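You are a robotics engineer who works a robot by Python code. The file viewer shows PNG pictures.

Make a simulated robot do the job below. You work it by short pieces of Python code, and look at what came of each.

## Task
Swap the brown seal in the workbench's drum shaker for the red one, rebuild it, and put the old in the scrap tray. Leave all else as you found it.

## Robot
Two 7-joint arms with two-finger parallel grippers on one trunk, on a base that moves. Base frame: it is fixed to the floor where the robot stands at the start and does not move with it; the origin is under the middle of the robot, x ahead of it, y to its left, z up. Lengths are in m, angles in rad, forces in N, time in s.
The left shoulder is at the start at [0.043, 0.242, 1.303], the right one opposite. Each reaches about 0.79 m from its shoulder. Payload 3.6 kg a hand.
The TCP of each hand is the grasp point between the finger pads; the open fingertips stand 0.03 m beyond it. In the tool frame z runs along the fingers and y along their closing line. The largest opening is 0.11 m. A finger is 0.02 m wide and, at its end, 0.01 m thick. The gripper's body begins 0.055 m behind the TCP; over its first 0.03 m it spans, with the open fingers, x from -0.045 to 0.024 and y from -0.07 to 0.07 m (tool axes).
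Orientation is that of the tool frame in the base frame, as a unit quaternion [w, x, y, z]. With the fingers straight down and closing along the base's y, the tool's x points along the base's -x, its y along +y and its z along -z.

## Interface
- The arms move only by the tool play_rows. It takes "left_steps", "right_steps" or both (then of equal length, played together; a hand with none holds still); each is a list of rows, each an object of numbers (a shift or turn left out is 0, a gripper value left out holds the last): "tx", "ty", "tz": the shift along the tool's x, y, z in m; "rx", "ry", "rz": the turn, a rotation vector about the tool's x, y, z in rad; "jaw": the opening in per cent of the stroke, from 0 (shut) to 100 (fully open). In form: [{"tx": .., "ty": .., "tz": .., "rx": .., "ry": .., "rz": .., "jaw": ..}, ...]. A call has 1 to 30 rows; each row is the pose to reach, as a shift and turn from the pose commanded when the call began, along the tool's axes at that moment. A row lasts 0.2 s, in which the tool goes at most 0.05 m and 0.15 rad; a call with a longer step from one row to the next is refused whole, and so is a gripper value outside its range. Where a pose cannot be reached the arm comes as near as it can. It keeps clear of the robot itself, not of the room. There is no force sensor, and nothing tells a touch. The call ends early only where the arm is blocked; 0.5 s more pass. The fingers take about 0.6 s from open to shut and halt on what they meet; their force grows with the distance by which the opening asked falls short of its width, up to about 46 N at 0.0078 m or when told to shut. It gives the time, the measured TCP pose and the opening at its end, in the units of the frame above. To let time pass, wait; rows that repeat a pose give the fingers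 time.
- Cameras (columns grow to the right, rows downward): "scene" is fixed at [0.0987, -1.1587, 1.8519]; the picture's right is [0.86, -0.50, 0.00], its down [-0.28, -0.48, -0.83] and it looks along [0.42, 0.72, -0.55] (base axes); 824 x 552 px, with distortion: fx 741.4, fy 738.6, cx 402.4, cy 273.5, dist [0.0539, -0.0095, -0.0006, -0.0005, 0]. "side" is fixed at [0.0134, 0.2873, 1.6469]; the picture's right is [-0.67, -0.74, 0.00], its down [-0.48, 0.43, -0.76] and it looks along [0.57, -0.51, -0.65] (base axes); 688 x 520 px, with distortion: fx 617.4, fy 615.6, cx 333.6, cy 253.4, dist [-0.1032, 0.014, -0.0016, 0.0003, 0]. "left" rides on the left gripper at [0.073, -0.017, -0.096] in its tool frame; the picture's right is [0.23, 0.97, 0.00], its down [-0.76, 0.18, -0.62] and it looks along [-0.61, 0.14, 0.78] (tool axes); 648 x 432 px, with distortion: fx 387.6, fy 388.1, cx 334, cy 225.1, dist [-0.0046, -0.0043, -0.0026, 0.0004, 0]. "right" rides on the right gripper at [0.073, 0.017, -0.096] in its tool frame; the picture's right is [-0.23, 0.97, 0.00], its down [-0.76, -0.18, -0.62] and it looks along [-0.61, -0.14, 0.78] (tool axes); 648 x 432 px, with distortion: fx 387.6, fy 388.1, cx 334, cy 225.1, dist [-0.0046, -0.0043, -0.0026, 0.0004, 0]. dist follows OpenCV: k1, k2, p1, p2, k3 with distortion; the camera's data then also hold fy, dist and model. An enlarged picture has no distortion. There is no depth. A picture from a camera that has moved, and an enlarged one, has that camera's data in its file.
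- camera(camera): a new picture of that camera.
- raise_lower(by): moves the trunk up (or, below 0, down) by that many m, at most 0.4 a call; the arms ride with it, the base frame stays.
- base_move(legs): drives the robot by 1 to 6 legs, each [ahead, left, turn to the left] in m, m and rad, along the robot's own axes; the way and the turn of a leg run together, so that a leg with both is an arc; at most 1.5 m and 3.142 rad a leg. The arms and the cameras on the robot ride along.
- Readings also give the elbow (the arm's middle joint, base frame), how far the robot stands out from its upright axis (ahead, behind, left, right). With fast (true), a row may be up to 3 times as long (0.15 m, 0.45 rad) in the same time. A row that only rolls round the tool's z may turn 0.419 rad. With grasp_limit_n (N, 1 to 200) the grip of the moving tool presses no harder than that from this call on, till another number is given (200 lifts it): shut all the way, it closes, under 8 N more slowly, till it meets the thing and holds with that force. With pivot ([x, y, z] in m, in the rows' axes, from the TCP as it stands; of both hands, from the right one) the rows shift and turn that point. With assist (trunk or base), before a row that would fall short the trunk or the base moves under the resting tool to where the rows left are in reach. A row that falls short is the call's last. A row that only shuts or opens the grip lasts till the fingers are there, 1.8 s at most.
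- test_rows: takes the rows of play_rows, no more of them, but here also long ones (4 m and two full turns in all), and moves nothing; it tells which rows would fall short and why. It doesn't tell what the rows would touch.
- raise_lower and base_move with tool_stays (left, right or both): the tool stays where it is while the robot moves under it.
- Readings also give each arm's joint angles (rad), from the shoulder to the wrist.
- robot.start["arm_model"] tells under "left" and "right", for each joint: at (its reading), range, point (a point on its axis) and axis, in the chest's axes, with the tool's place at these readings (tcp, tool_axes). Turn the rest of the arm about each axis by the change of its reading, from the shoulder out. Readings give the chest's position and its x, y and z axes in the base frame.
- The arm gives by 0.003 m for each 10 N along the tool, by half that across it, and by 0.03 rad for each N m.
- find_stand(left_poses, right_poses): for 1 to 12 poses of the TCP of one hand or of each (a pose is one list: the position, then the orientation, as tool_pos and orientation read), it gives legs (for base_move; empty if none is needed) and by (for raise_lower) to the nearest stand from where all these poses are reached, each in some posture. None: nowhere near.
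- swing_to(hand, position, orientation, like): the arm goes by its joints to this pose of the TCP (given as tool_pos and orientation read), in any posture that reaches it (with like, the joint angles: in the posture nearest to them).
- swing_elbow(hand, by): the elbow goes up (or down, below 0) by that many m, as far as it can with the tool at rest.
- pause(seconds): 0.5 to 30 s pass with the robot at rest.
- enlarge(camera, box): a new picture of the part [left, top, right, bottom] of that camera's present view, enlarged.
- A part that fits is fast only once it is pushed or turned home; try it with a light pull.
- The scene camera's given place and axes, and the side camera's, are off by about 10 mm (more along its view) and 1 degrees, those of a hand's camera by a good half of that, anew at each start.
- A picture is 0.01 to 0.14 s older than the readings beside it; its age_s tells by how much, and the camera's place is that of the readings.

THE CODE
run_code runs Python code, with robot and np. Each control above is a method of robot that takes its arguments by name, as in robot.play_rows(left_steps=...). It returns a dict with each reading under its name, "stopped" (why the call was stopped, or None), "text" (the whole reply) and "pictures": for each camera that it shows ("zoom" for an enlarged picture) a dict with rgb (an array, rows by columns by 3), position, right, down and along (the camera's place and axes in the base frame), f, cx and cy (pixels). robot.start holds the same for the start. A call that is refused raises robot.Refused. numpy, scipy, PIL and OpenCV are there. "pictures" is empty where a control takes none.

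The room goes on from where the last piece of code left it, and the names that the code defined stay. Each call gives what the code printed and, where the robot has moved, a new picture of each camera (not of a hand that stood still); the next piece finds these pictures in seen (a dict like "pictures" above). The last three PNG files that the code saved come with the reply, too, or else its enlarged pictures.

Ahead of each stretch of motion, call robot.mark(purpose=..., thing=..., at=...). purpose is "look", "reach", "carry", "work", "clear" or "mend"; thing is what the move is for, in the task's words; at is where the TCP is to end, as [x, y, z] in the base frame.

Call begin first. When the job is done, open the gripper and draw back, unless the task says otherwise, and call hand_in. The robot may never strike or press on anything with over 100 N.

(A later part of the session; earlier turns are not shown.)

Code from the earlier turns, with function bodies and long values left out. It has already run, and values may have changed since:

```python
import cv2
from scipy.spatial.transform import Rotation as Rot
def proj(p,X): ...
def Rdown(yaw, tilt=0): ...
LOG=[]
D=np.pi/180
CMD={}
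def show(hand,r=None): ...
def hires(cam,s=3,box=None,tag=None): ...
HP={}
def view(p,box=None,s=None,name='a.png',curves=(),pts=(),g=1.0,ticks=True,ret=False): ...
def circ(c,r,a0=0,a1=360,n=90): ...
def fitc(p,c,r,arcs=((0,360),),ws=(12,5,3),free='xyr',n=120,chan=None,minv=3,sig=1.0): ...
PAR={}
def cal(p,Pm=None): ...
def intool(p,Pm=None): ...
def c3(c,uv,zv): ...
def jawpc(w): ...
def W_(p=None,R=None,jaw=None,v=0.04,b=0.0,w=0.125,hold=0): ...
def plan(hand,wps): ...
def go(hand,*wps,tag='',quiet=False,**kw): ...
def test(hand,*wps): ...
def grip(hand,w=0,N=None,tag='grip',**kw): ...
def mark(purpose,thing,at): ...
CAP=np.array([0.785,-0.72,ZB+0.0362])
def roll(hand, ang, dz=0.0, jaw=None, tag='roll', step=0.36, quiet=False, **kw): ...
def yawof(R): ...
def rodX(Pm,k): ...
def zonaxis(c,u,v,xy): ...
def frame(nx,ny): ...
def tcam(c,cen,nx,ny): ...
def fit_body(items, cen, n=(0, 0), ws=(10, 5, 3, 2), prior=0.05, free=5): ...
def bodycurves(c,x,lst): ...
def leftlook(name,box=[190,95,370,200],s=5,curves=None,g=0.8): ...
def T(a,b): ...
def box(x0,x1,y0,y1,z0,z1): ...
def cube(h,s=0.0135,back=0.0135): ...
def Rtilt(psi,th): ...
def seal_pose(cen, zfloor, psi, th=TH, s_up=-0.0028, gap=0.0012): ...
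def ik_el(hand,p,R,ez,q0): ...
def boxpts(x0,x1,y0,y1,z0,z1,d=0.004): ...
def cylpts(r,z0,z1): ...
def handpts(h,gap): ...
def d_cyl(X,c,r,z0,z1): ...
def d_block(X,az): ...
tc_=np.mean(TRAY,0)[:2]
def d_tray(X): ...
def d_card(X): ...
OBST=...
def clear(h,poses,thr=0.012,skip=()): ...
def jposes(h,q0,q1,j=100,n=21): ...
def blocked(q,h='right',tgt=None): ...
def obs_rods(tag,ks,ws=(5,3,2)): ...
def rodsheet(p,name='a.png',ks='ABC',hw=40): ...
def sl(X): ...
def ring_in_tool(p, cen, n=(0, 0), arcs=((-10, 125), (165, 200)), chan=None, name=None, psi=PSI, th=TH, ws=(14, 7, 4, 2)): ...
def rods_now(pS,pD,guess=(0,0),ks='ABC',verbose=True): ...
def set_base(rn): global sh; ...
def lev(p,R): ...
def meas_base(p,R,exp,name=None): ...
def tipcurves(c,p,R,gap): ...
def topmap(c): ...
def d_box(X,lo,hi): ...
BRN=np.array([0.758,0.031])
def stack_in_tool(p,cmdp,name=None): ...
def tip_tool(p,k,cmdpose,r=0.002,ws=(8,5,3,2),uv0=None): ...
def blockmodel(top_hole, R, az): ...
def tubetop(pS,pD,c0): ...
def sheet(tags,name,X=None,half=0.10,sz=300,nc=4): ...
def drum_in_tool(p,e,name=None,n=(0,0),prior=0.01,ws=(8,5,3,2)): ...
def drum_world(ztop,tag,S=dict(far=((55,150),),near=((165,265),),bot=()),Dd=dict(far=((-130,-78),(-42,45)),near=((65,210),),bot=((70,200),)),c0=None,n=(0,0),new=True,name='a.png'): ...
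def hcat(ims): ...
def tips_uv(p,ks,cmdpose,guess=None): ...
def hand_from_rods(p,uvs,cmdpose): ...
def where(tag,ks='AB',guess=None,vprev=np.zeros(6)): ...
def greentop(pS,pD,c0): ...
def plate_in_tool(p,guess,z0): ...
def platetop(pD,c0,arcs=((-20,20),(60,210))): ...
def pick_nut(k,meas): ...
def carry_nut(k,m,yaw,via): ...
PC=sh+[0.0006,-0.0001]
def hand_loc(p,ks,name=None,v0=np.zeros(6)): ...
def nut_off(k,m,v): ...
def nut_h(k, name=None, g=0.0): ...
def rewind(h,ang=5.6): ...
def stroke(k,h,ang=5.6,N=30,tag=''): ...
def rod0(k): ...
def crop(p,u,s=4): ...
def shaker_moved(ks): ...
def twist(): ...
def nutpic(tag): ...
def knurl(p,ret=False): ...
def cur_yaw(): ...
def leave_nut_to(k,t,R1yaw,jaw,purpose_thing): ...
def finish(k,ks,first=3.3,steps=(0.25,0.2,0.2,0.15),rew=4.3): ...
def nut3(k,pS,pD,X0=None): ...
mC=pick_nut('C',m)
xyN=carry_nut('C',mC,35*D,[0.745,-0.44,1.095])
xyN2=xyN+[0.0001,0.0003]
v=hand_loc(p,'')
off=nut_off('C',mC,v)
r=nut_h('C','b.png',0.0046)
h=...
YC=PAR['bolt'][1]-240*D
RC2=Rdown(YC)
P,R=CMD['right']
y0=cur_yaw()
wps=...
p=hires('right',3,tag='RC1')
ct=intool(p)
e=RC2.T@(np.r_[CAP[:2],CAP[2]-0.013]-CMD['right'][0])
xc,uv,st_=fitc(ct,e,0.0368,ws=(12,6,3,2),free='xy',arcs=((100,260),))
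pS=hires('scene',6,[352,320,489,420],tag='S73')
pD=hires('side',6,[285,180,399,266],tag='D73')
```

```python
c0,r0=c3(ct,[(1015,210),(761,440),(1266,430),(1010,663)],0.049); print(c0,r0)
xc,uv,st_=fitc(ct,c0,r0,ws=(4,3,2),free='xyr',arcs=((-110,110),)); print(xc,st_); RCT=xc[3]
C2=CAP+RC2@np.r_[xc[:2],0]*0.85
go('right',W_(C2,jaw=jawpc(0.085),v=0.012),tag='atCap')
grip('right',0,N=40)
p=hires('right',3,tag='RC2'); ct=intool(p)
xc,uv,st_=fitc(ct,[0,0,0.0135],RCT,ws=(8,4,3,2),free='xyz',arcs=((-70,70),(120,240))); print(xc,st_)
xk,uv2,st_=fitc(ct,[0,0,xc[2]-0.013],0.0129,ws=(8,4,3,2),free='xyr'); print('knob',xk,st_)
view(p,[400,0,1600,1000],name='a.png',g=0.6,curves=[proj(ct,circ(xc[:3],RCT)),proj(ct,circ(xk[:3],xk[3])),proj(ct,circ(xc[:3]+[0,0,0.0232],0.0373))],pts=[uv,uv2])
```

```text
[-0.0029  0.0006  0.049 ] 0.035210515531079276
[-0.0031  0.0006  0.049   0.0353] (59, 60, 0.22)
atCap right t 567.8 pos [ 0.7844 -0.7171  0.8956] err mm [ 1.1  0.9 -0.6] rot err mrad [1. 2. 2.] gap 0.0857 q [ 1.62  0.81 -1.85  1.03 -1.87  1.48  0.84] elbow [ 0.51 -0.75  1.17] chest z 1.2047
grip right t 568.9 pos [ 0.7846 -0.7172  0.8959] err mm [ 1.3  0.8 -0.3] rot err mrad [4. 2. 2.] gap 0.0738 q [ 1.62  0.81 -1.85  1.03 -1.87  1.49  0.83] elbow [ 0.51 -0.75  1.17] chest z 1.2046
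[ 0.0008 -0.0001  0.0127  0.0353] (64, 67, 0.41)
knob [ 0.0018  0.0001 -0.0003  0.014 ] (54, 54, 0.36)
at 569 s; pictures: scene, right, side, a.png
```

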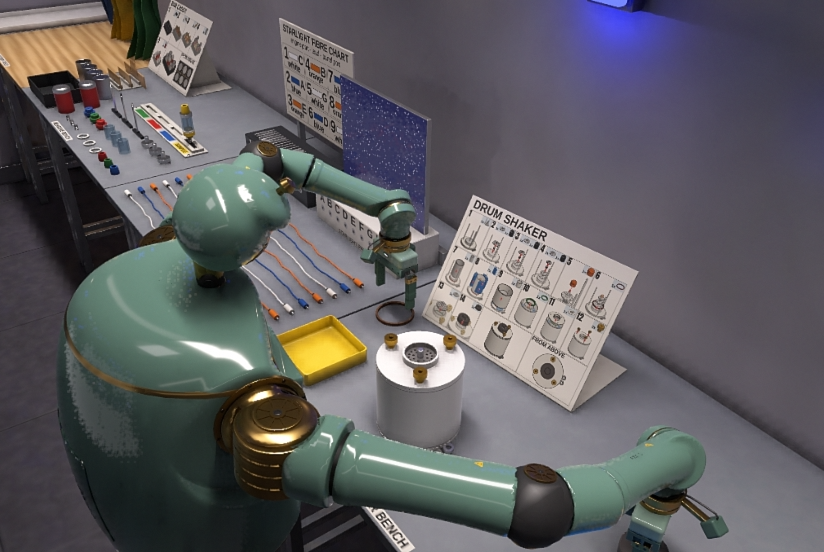

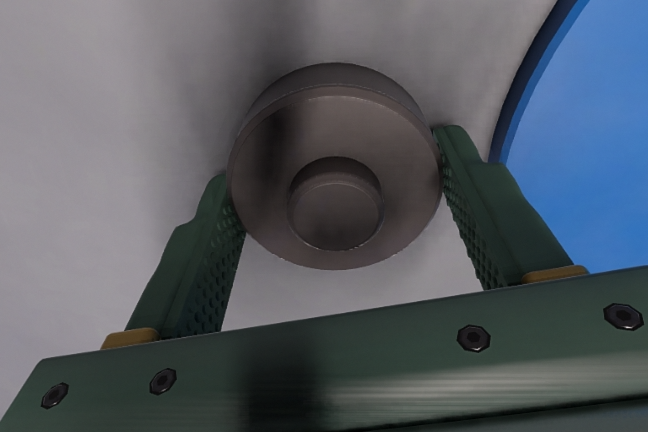

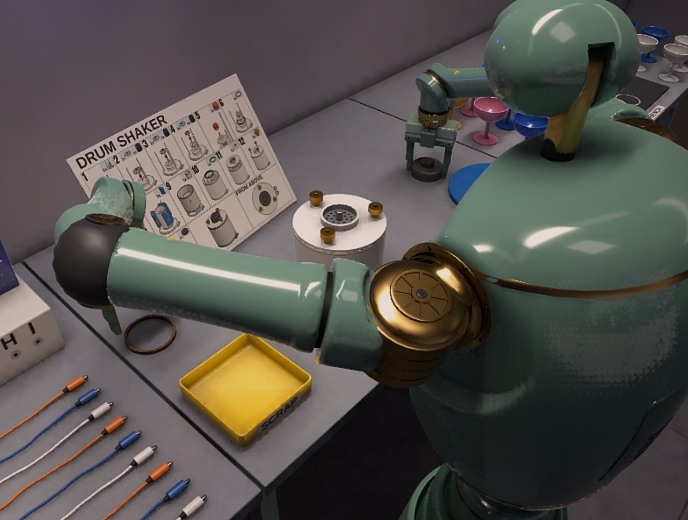

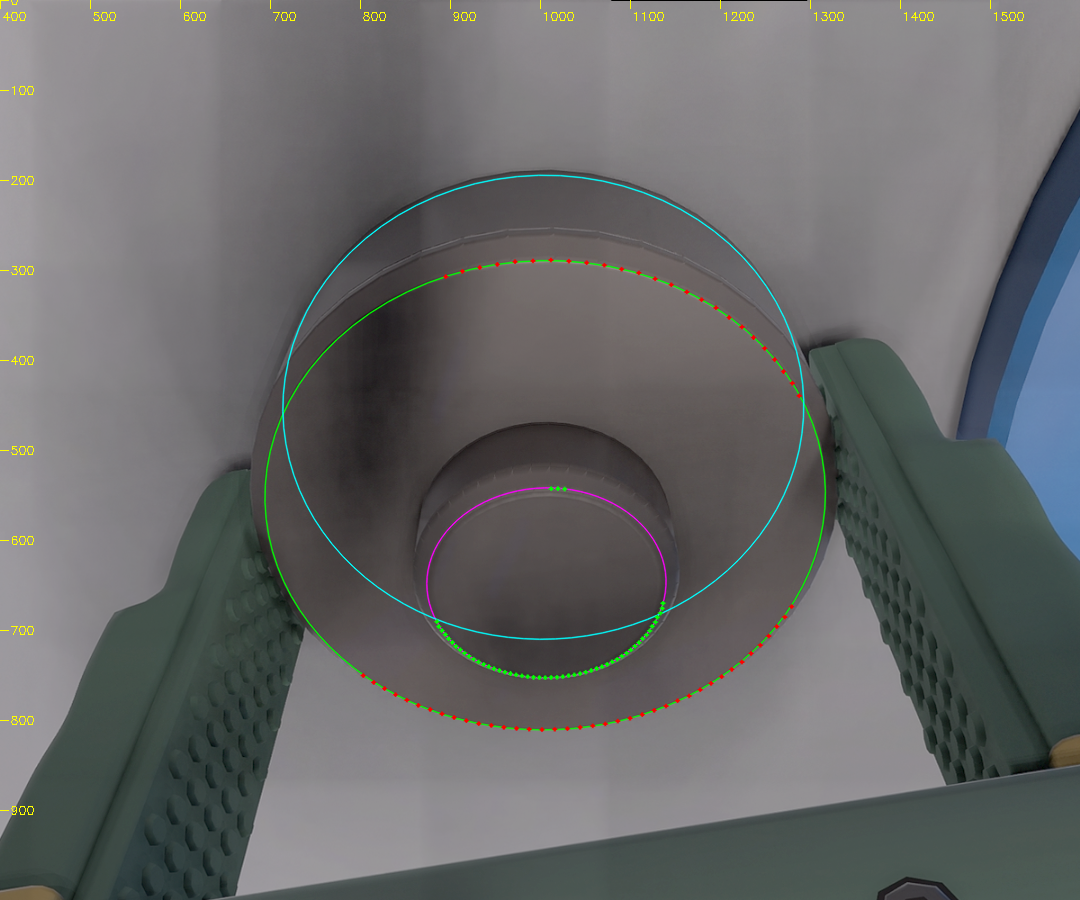

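```python
capT=np.array([0.0009,-0.0001,0.036]); NC=PC+[0.0,0.0001]
xyC=NC-(RC2@capT)[:2]+[-0.0004,0]
mark('carry','black cap',np.r_[xyC,1.054])
wps=[W_(C2+[0,0,0.03],v=0.018,b=0.012),W_([0.745,-0.61,1.11],v=0.04,b=0.06),W_(np.r_[xyC,1.104],v=0.038,b=0.008),W_(np.r_[xyC,1.072],v=0.011)]
ps=plan('right',wps)
for i,(Pp,R,j) in enumerate(ps):
    rp=circ(Pp-[0,0,0.036],0.0373,n=60); d=min((f(rp).min(),n) for n,f in OBST.items() if n not in('bench',))
    if d[0]<0.02: print(i,round(d[0]*1e3,1),d[1],end='; ')
go('right',*wps,tag='capOver')
p=hires('right',3,tag='RC3'); v=hand_loc(p,'','a.png')
X=CMD['right'][0]+v[:3]+Rot.from_rotvec(v[3:]).as_matrix()@RC2@capT; print('cap bottom - neck',(X[:2]-PC)*1e3,X[2])
pD=hires('side',6,[285,165,399,275],tag='D74'); cD=cal(pD)
view(pD,[130,130,530,450],name='c.png',g=0.6,curves=[proj(cD,circ(X,0.0373)),proj(cD,circ(X+[0,0,0.0233],RCT)),proj(cD,circ(np.r_[PC,1.0178],0.033))])
```

```text
17 16.8 nutA; 18 7.2 drum; 19 3.6 drum; capOver right t 573.2 pos [ 0.6311 -0.2934  1.072 ] err mm [ 1.8 -1.1  0. ] rot err mrad [0. 0. 2.] gap 0.0738 q [ 1.94  0.21 -1.65  1.72 -1.92  1.83  1.98] elbow [ 0.58 -0.58  1.27] chest z 1.2027
hand err [ 1.02 -1.1  -0.44 -0.   -0.99 -0.  ] [] 79
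cap bottom - neck [ 0.6507 -1.0021] 1.0355639930433043
at 573 s; pictures: scene, right, side, a.png, c.png
```

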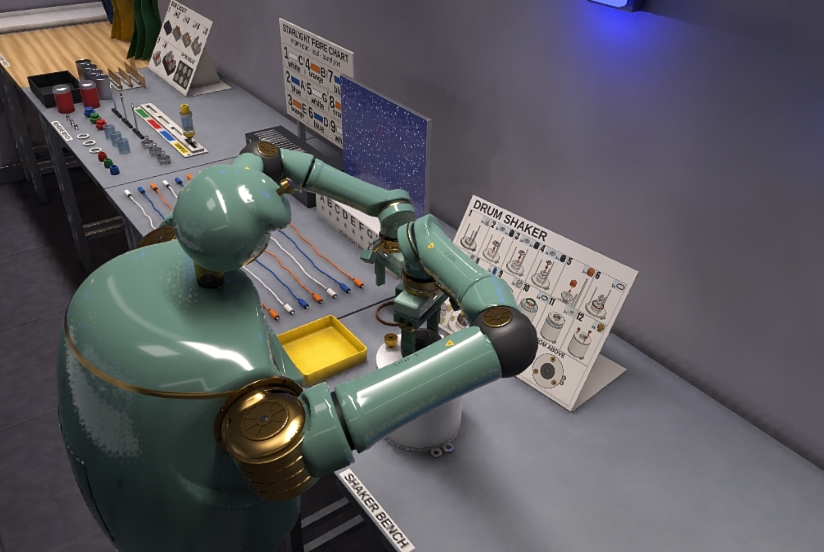

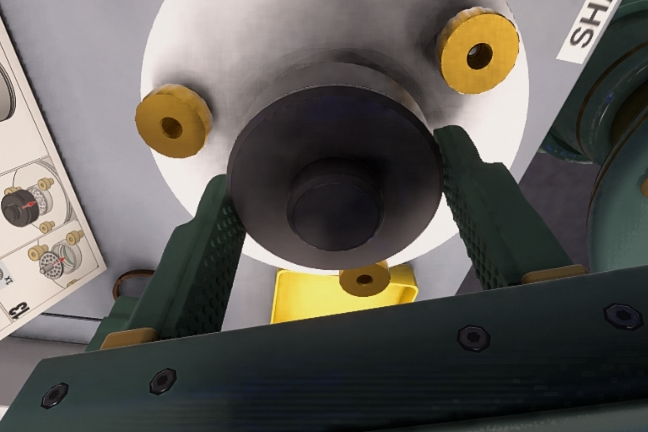

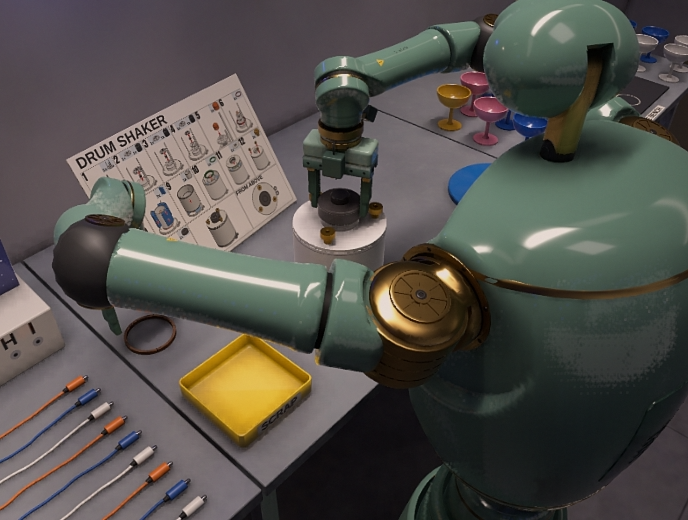

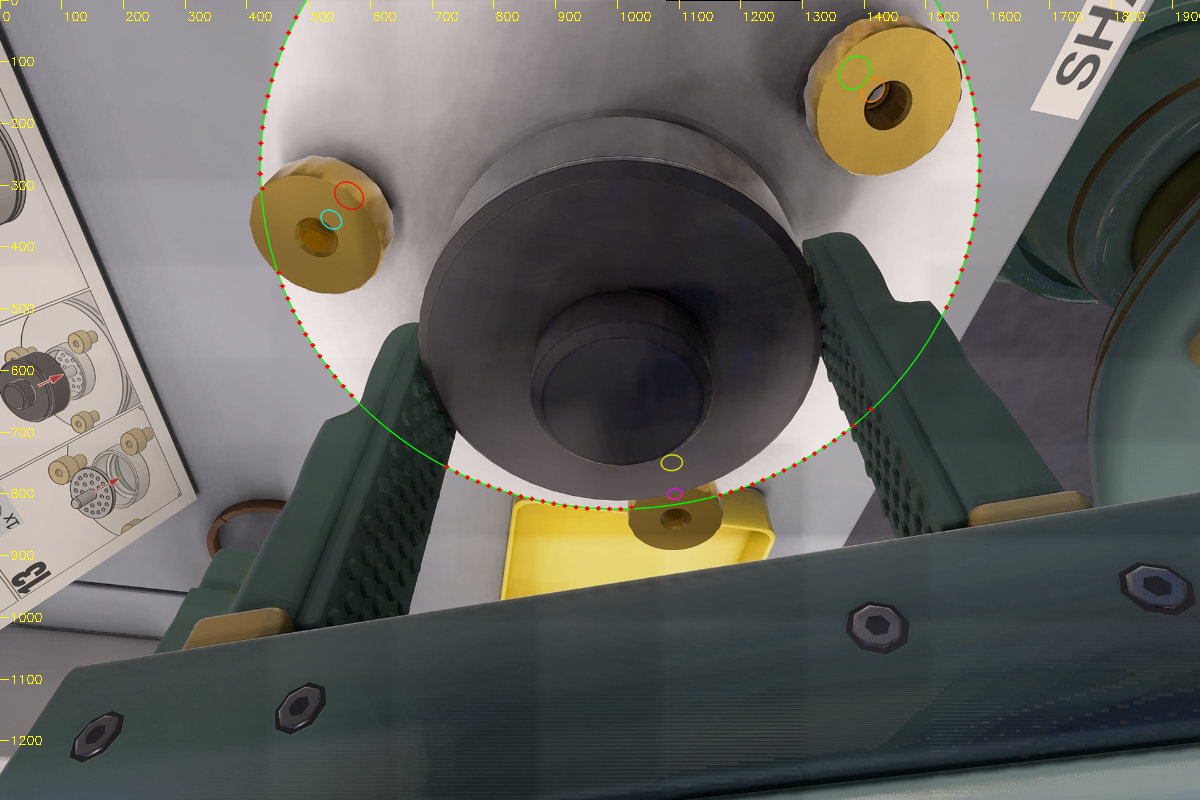

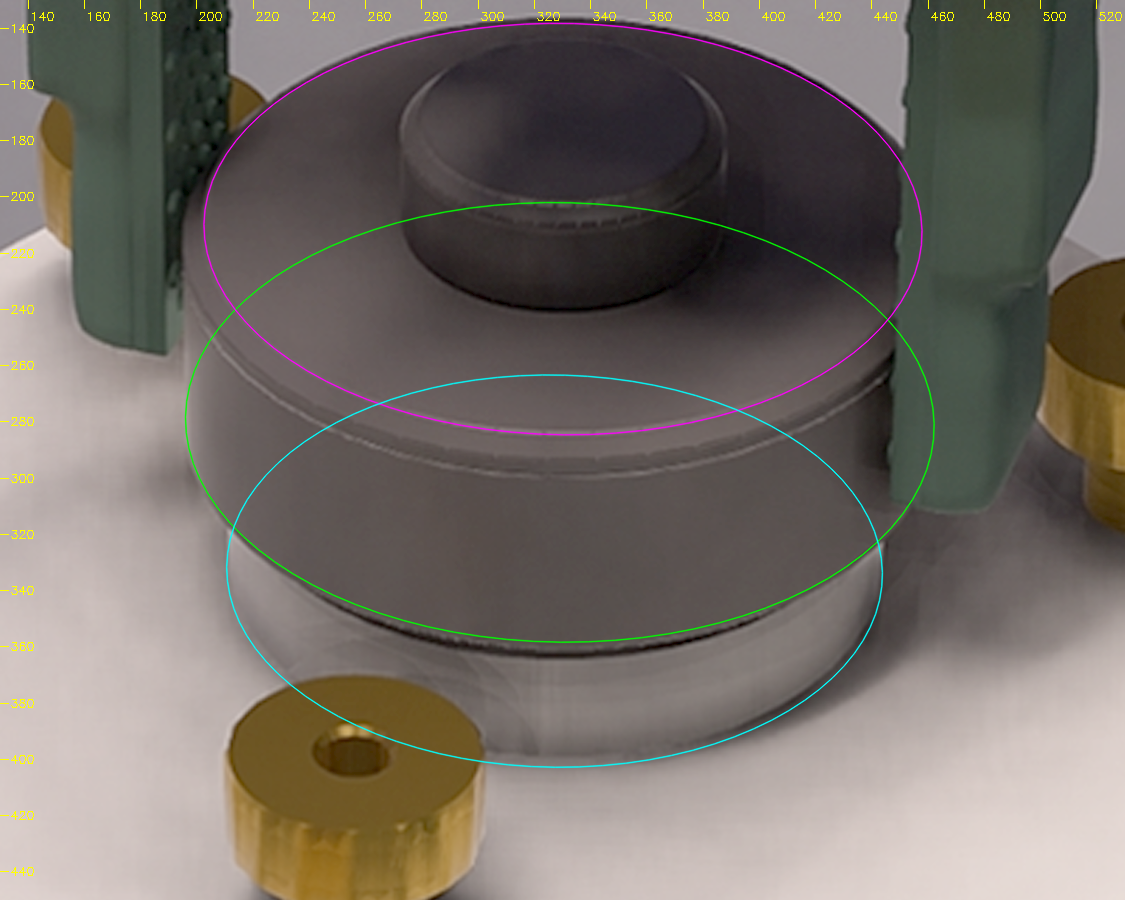

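```python
import inspect
a=hires('side',6,[285,165,399,275],'cap_h1'); b=hires('scene',6,[352,300,489,420],'cap_h1s')
view(a,name='a.png',g=0.7); view(b,name='b.png',g=0.7)
view(HP['D2'],name='c.png',g=0.7)
```

```text
at 573 s; pictures: a.png, b.png, c.png
```

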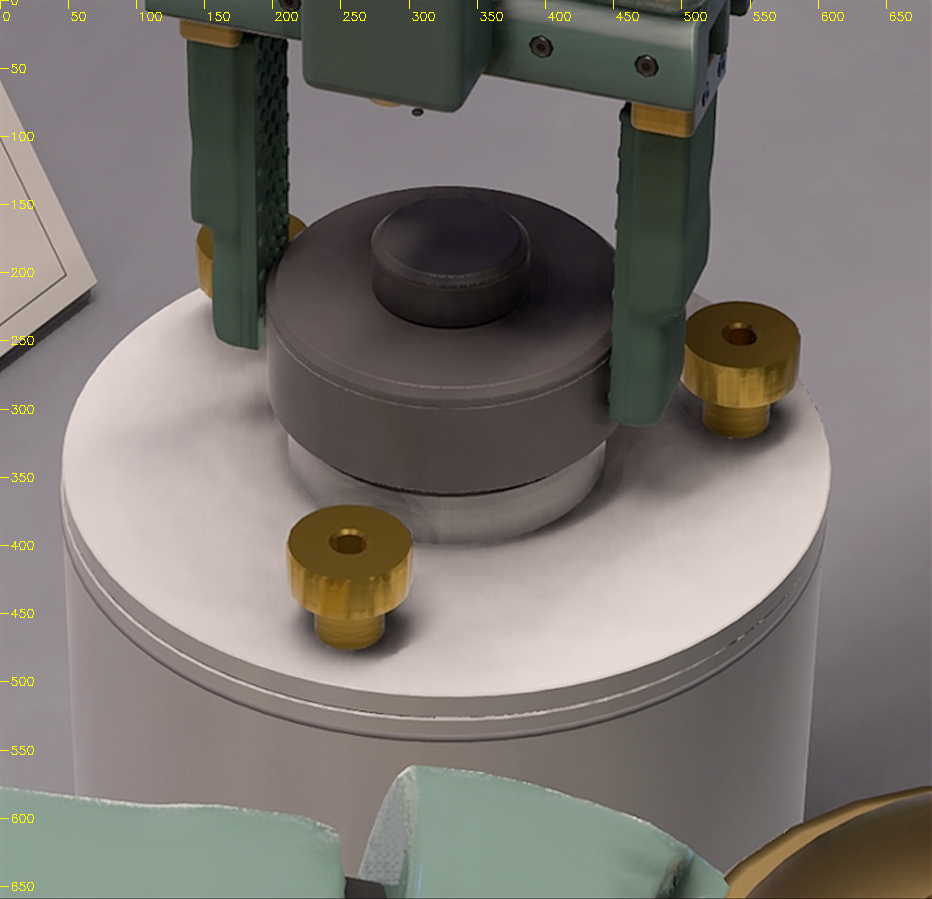

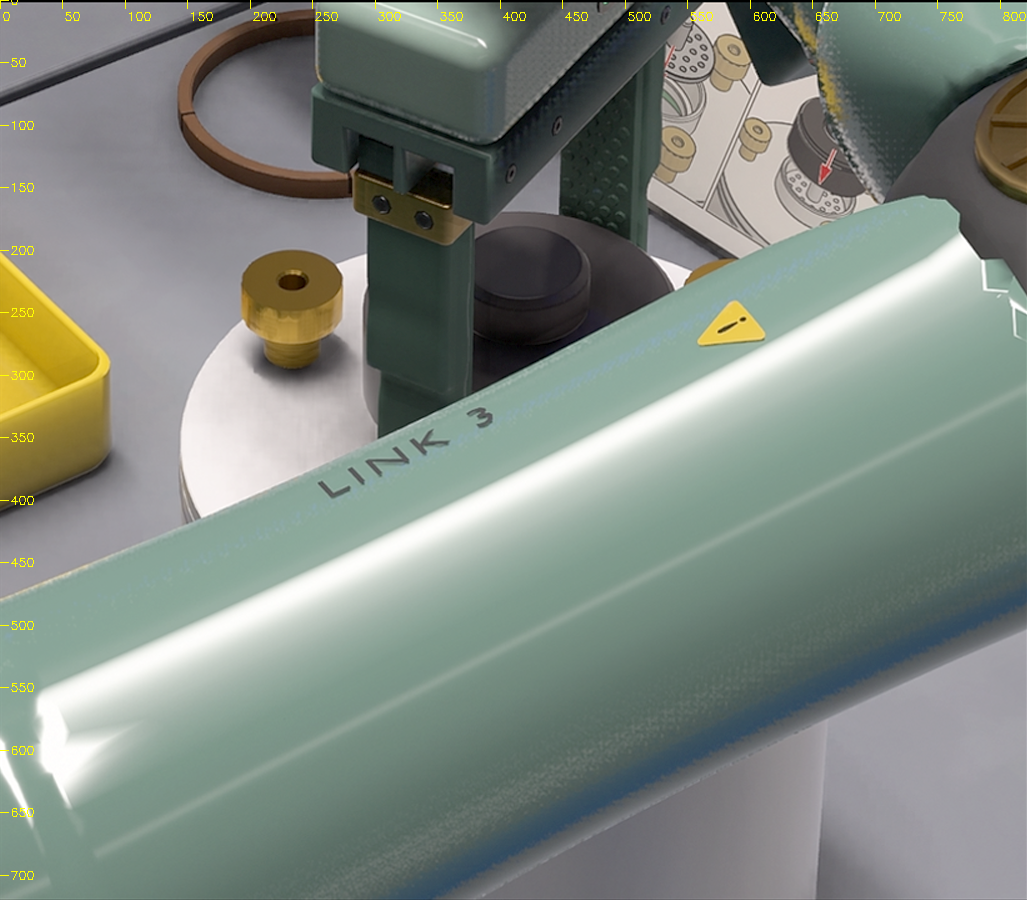

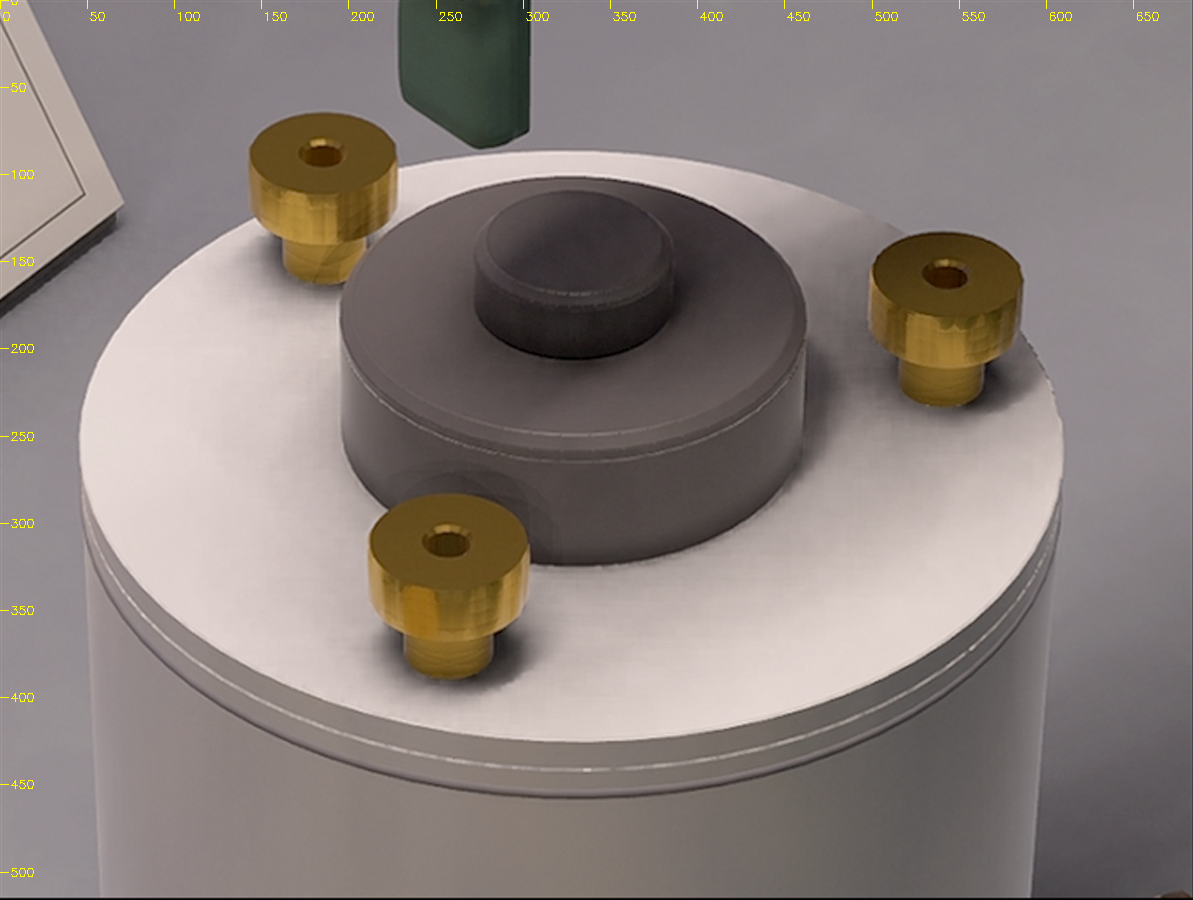

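```python
xyC2=xyC+np.array([-0.0005,0.0008])
mark('carry','cap',np.r_[xyC2,1.054])
go('right',W_(np.r_[xyC2,1.0695],RC2,v=0.003,b=0.001),W_(np.r_[xyC2,1.055],RC2,v=0.003),tag='cap on')
a=hires('side',6,[285,180,399,266],'cap_on1')
view(a,name='a.png',g=0.7)
print(shaker_moved(''))
```

```text
cap on right t 574.8 pos [ 0.6296 -0.2913  1.0569] err mm [0.8 0.2 1.9] rot err mrad [-4. -2. -3.] gap 0.0738 q [ 1.92  0.2  -1.66  1.73 -1.94  1.8   2.  ] elbow [ 0.58 -0.57  1.26] chest z 1.2028
{'plate': array([-0. ,  0.1])}
at 575 s; pictures: scene, right, side, a.png
```

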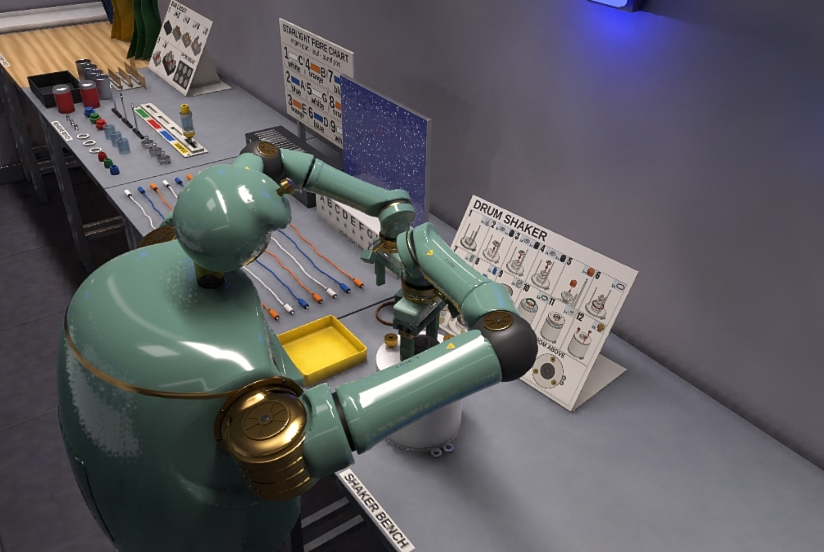

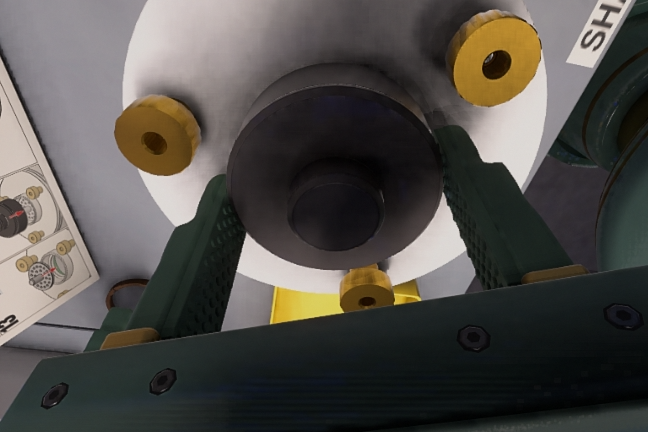

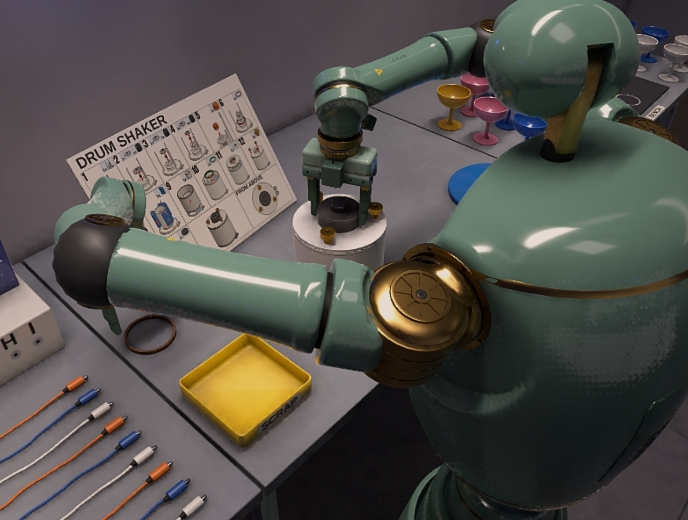

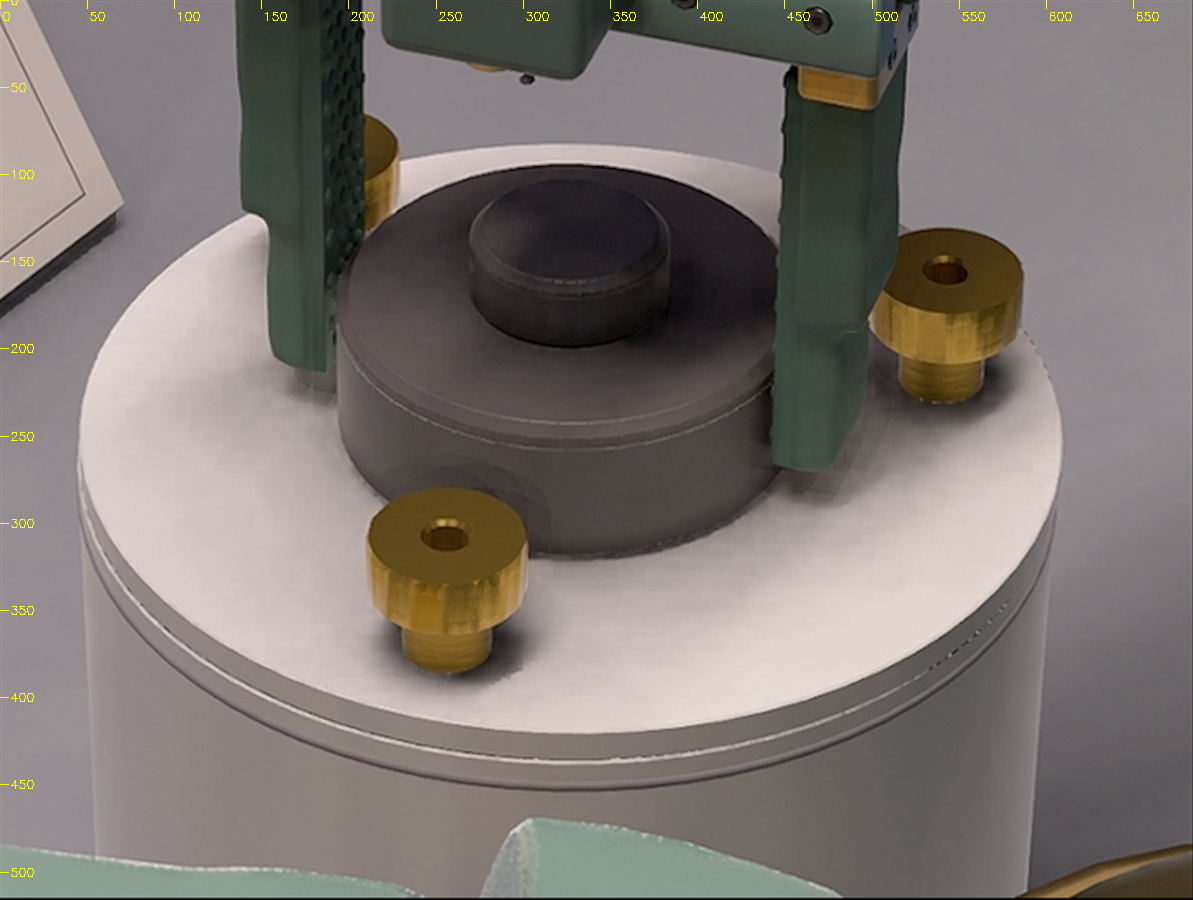

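```python
mark('work','cap',np.r_[xyC2,1.049])
go('right',W_(np.r_[xyC2,1.049],RC2,v=0.002,hold=1),tag='cap press')
a=hires('side',6,[285,180,399,266],'cap_on2')
view(a,name='a.png',g=0.7)
print(shaker_moved(''))
```

```text
cap press right t 575.9 pos [ 0.6299 -0.2916  1.0559] err mm [ 1.1 -0.1  6.9] rot err mrad [-1. -2. -3.] gap 0.0738 q [ 1.91  0.2  -1.66  1.73 -1.94  1.8   2.  ] elbow [ 0.58 -0.57  1.26] chest z 1.2041
{'plate': array([-0.1,  0.1])}
at 576 s; pictures: scene, side, a.png
```

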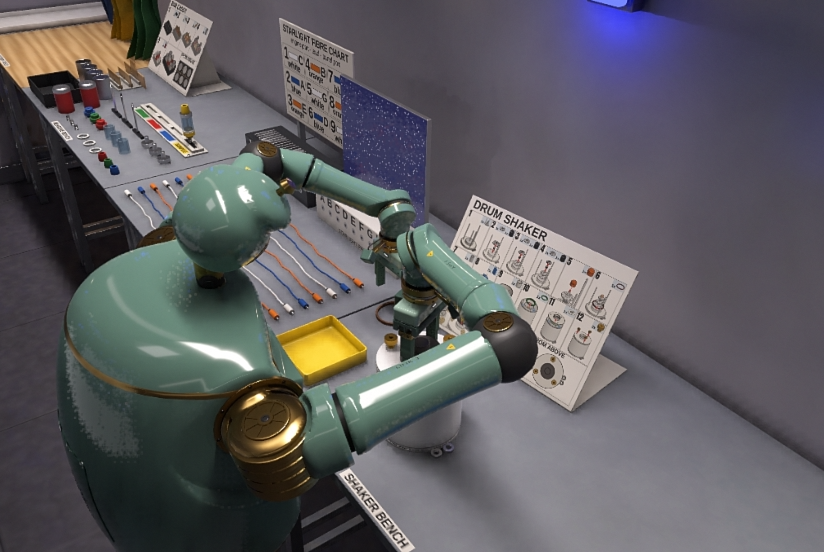

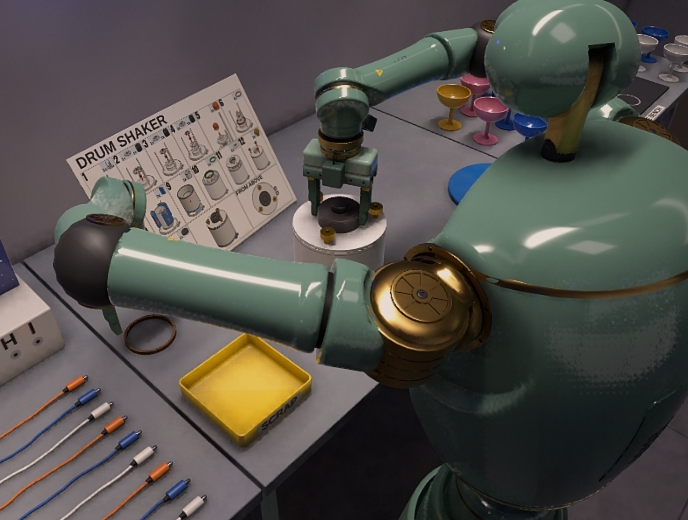

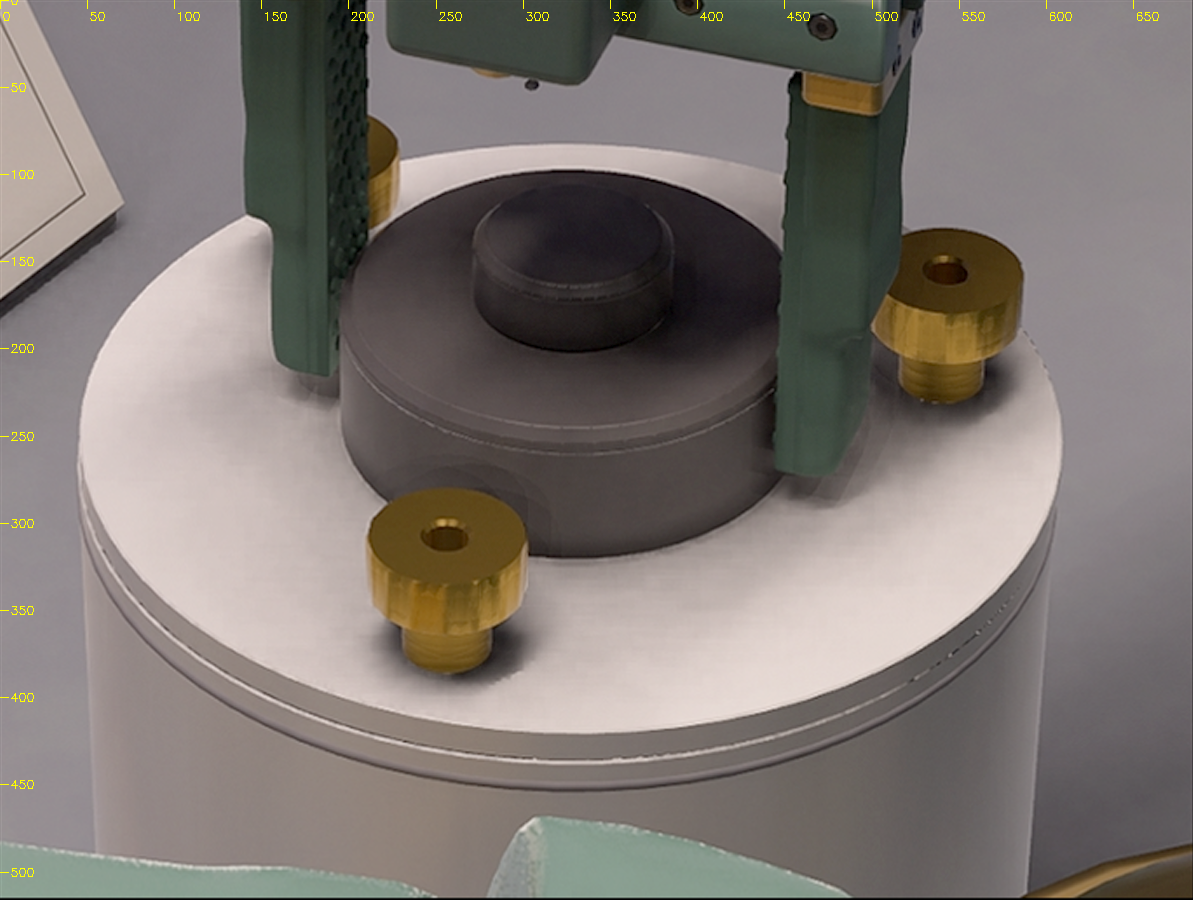

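```python
for i,(tag,s) in enumerate(LOG):
    if 'cap' in str(tag).lower() or i<14:
        try:
            c=s.get('cmd',{}).get('right',(np.zeros(3),))[0]
            print(i,tag,s.get('t'),np.round(s['right_tool_pos'],4),np.round(c,4),s['right_finger_gap'])
        except Exception as e: print(i,tag,list(s)[:10],e)
```

```text
0 base 3.5 [ 0.3894 -0.8697  1.1888] [0. 0. 0.] 0.1101
1 trunk 5.2 [ 0.388  -0.8676  1.0897] [0. 0. 0.] 0.1101
2 Lwait 8.2 [ 0.3883 -0.8691  1.0889] [0. 0. 0.] 0.1101
3 Rover 13.5 [ 0.6146 -0.3191  1.129 ] [ 0.615 -0.32   1.13 ] 0.1101
4 atcap 14.7 [ 0.6292 -0.2913  1.0532] [ 0.6283 -0.2921  1.054 ] 0.0943
5 grip 15.7 [ 0.6291 -0.2915  1.0529] [ 0.6283 -0.2921  1.054 ] 0.0743
6 pull 17.3 [ 0.629  -0.2928  1.0613] [ 0.6283 -0.2921  1.062 ] 0.0743
7 capdown 21.8 [ 0.7852 -0.72    0.8963] [ 0.785  -0.72    0.8962] 0.0743
8 rel 22.4 [ 0.7857 -0.72    0.8968] [ 0.785  -0.72    0.8962] 0.0926
9 atC 26.6 [ 0.5977 -0.3436  1.0595] [ 0.5968 -0.3453  1.0595] 0.0357
10 grip 27.5 [ 0.598  -0.3453  1.0602] [ 0.5968 -0.3453  1.0595] 0.0241
11 roll 29.7 [ 0.5956 -0.3468  1.0602] [ 0.5968 -0.3453  1.06  ] 0.0241
12 pull 30.4 [ 0.5968 -0.3448  1.0608] [ 0.5968 -0.3453  1.063 ] 0.0241
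13  31.0 [ 0.5958 -0.3459  1.0604] [ 0.5971 -0.3455  1.0612] 0.0241
273 preCap 566.4 [ 0.7865 -0.7198  0.9328] [ 0.785  -0.72    0.9322] 0.0912
274 atCap 567.8 [ 0.7844 -0.7171  0.8956] [ 0.7833 -0.718   0.8962] 0.0857
276 capOver 573.2 [ 0.6311 -0.2934  1.072 ] [ 0.6293 -0.2923  1.072 ] 0.0738
277 cap on 574.8 [ 0.6296 -0.2913  1.0569] [ 0.6288 -0.2915  1.055 ] 0.0738
278 cap press 575.9 [ 0.6299 -0.2916  1.0559] [ 0.6288 -0.2915  1.049 ] 0.0738
at 576 s; pictures: none, as the robot has not moved
```

```python
mark('work','cap',np.r_[xyC2,1.0578])
go('right',W_(np.r_[xyC2+[0.0004,0],1.0578],RC2,v=0.003),tag='cap pull')
a=hires('side',6,[285,180,399,266],'cap_on3')
view(a,name='a.png',g=0.7)
def capshift(p,q,box=(290,90,380,260)):
    A=cv2.cvtColor(p['rgb'],cv2.COLOR_RGB2GRAY).astype(np.float32)[box[1]:box[3],box[0]:box[2]]
    B=cv2.cvtColor(q['rgb'],cv2.COLOR_RGB2GRAY).astype(np.float32)[box[1]:box[3],box[0]:box[2]]
    M=np.eye(2,3,dtype=np.float32)
    cc,M=cv2.findTransformECC(A,B,M,cv2.MOTION_TRANSLATION,(3,200,1e-6),None,5); return M[:,2].round(2),round(cc,3)
for k in ('cap_on1','cap_on3','D2'):
    print(k,'cap',capshift(HP['cap_on2'],HP[k],(240,110,420,280)),'plate',capshift(HP['cap_on2'],HP[k],(130,340,540,455)),'nut',capshift(HP['cap_on2'],HP[k],(200,290,310,395)))
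```

```text
cap pull right t 576.9 pos [ 0.6299 -0.2916  1.0559] err mm [ 0.7 -0.1 -1.9] rot err mrad [-1. -2. -3.] gap 0.0738 q [ 1.92  0.2  -1.66  1.73 -1.94  1.8   2.  ] elbow [ 0.58 -0.57  1.26] chest z 1.2035
cap_on1 cap (array([-1.66, -2.84], dtype=float32), 0.995) plate (array([ 0.04, -0.04], dtype=float32), 0.999) nut (array([-0.02, -0.01], dtype=float32), 0.999)
cap_on3 cap (array([-0.1 , -0.06], dtype=float32), 0.999) plate (array([-0.13,  0.07], dtype=float32), 1.0) nut (array([-0.08,  0.03], dtype=float32), 0.999)
D2 cap (array([-0.12,  4.09], dtype=float32), 0.805) plate (array([1.  , 4.46], dtype=float32), 0.992) nut (array([0.94, 3.4 ], dtype=float32), 0.981)
at 577 s; pictures: scene, side, a.png
```

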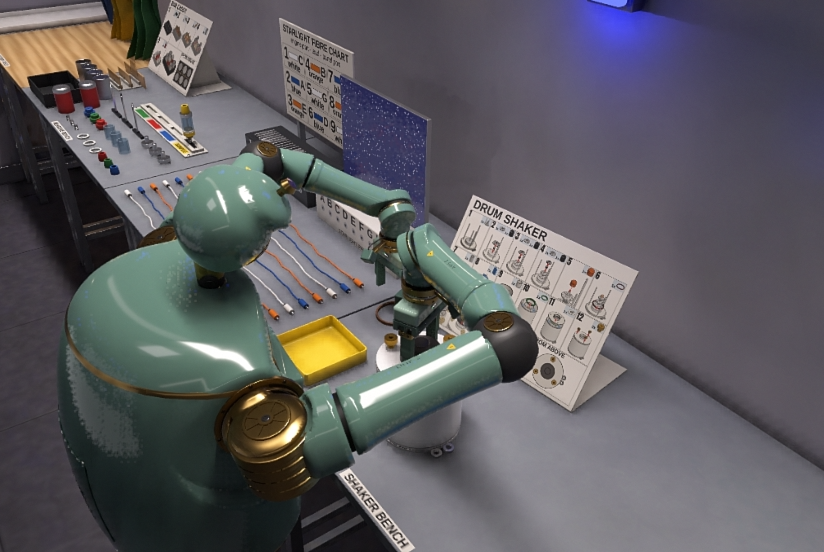

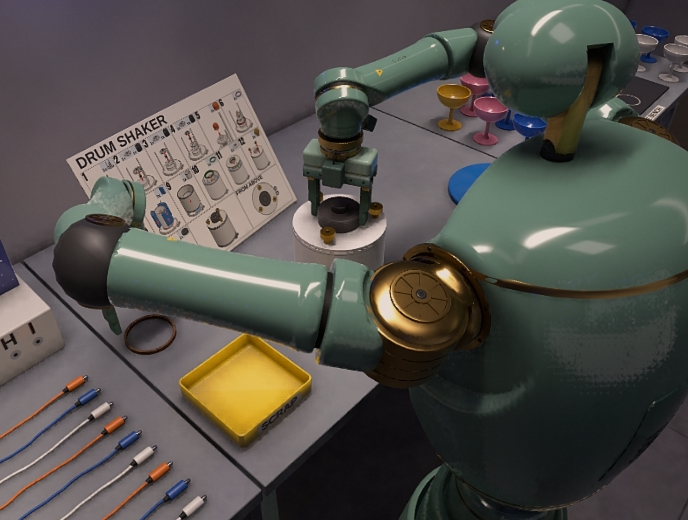

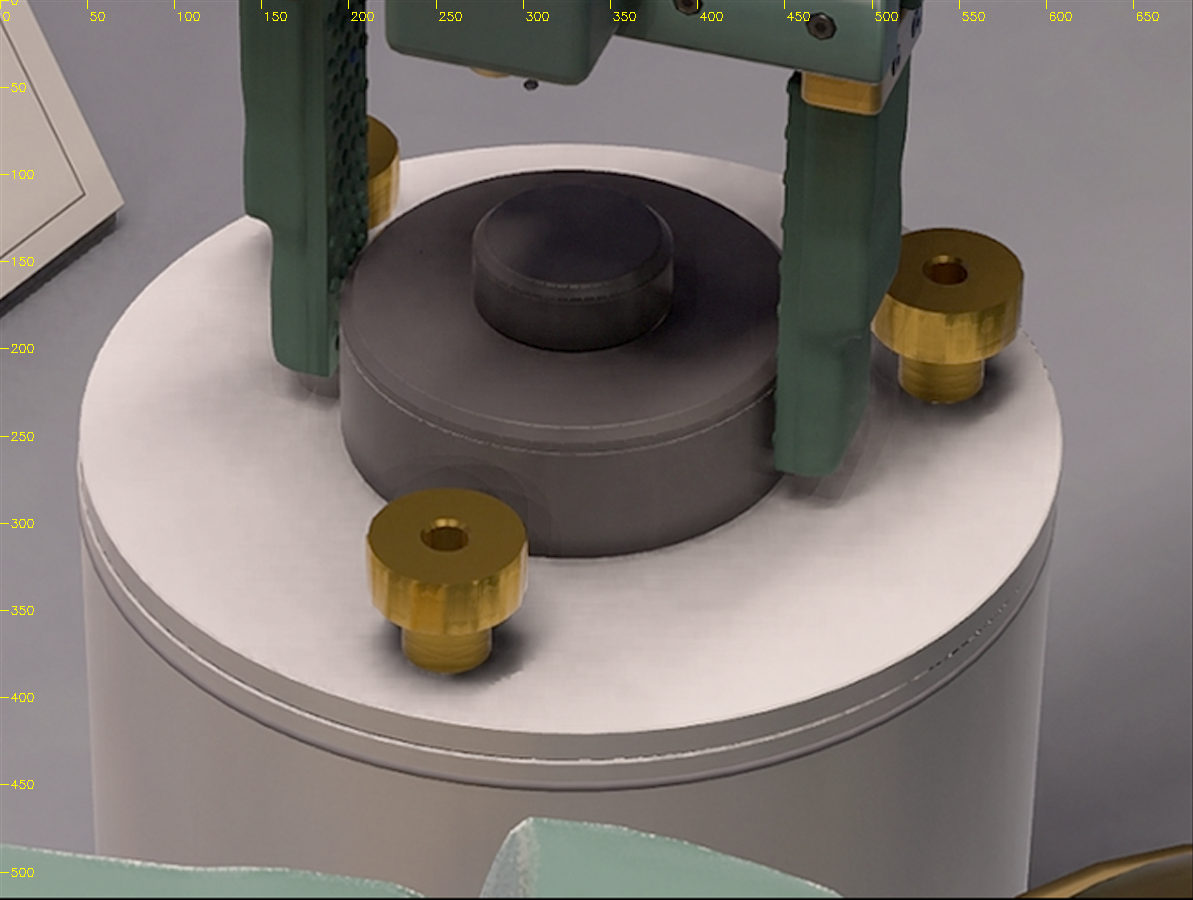

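```python
pl=hires('left',2,None,'brn_l')
c=cal(pl)
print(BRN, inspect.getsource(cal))
x,uv,st=fitc(c,np.r_[BRN[:2],0.867],0.0443,ws=(14,6,3),free='xy')
print(x,st)
view(pl,name='a.png',curves=[proj(c,circ(np.r_[BRN[:2],0.867],0.0443)),proj(c,circ(x[:3],0.0443)),proj(c,circ(x[:3],0.040))],g=0.7)
ps=hires('side',4,[100,290,330,460],'brn_s'); cs=cal(ps)
view(ps,name='b.png',curves=[proj(cs,circ(np.r_[BRN[:2],0.867],0.0443)),proj(cs,circ(np.r_[tc_[:2],0.862],0.0443))],g=0.7)
show('left')
```

```text
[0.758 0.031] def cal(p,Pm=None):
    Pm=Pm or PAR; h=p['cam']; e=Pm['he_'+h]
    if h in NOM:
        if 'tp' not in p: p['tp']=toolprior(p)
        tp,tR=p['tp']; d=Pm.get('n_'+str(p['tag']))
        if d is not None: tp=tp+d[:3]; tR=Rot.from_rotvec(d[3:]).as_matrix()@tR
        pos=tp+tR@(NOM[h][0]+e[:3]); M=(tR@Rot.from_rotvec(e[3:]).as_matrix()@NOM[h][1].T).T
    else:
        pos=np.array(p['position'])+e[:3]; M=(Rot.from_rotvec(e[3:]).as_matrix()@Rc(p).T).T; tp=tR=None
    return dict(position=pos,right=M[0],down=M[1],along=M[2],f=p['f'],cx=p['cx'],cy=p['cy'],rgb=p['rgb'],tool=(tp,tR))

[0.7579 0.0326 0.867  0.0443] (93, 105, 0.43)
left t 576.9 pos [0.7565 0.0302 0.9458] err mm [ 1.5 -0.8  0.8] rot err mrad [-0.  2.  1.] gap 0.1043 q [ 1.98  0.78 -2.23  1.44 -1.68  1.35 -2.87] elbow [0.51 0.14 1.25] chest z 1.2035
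at 577 s; pictures: a.png, b.png
```

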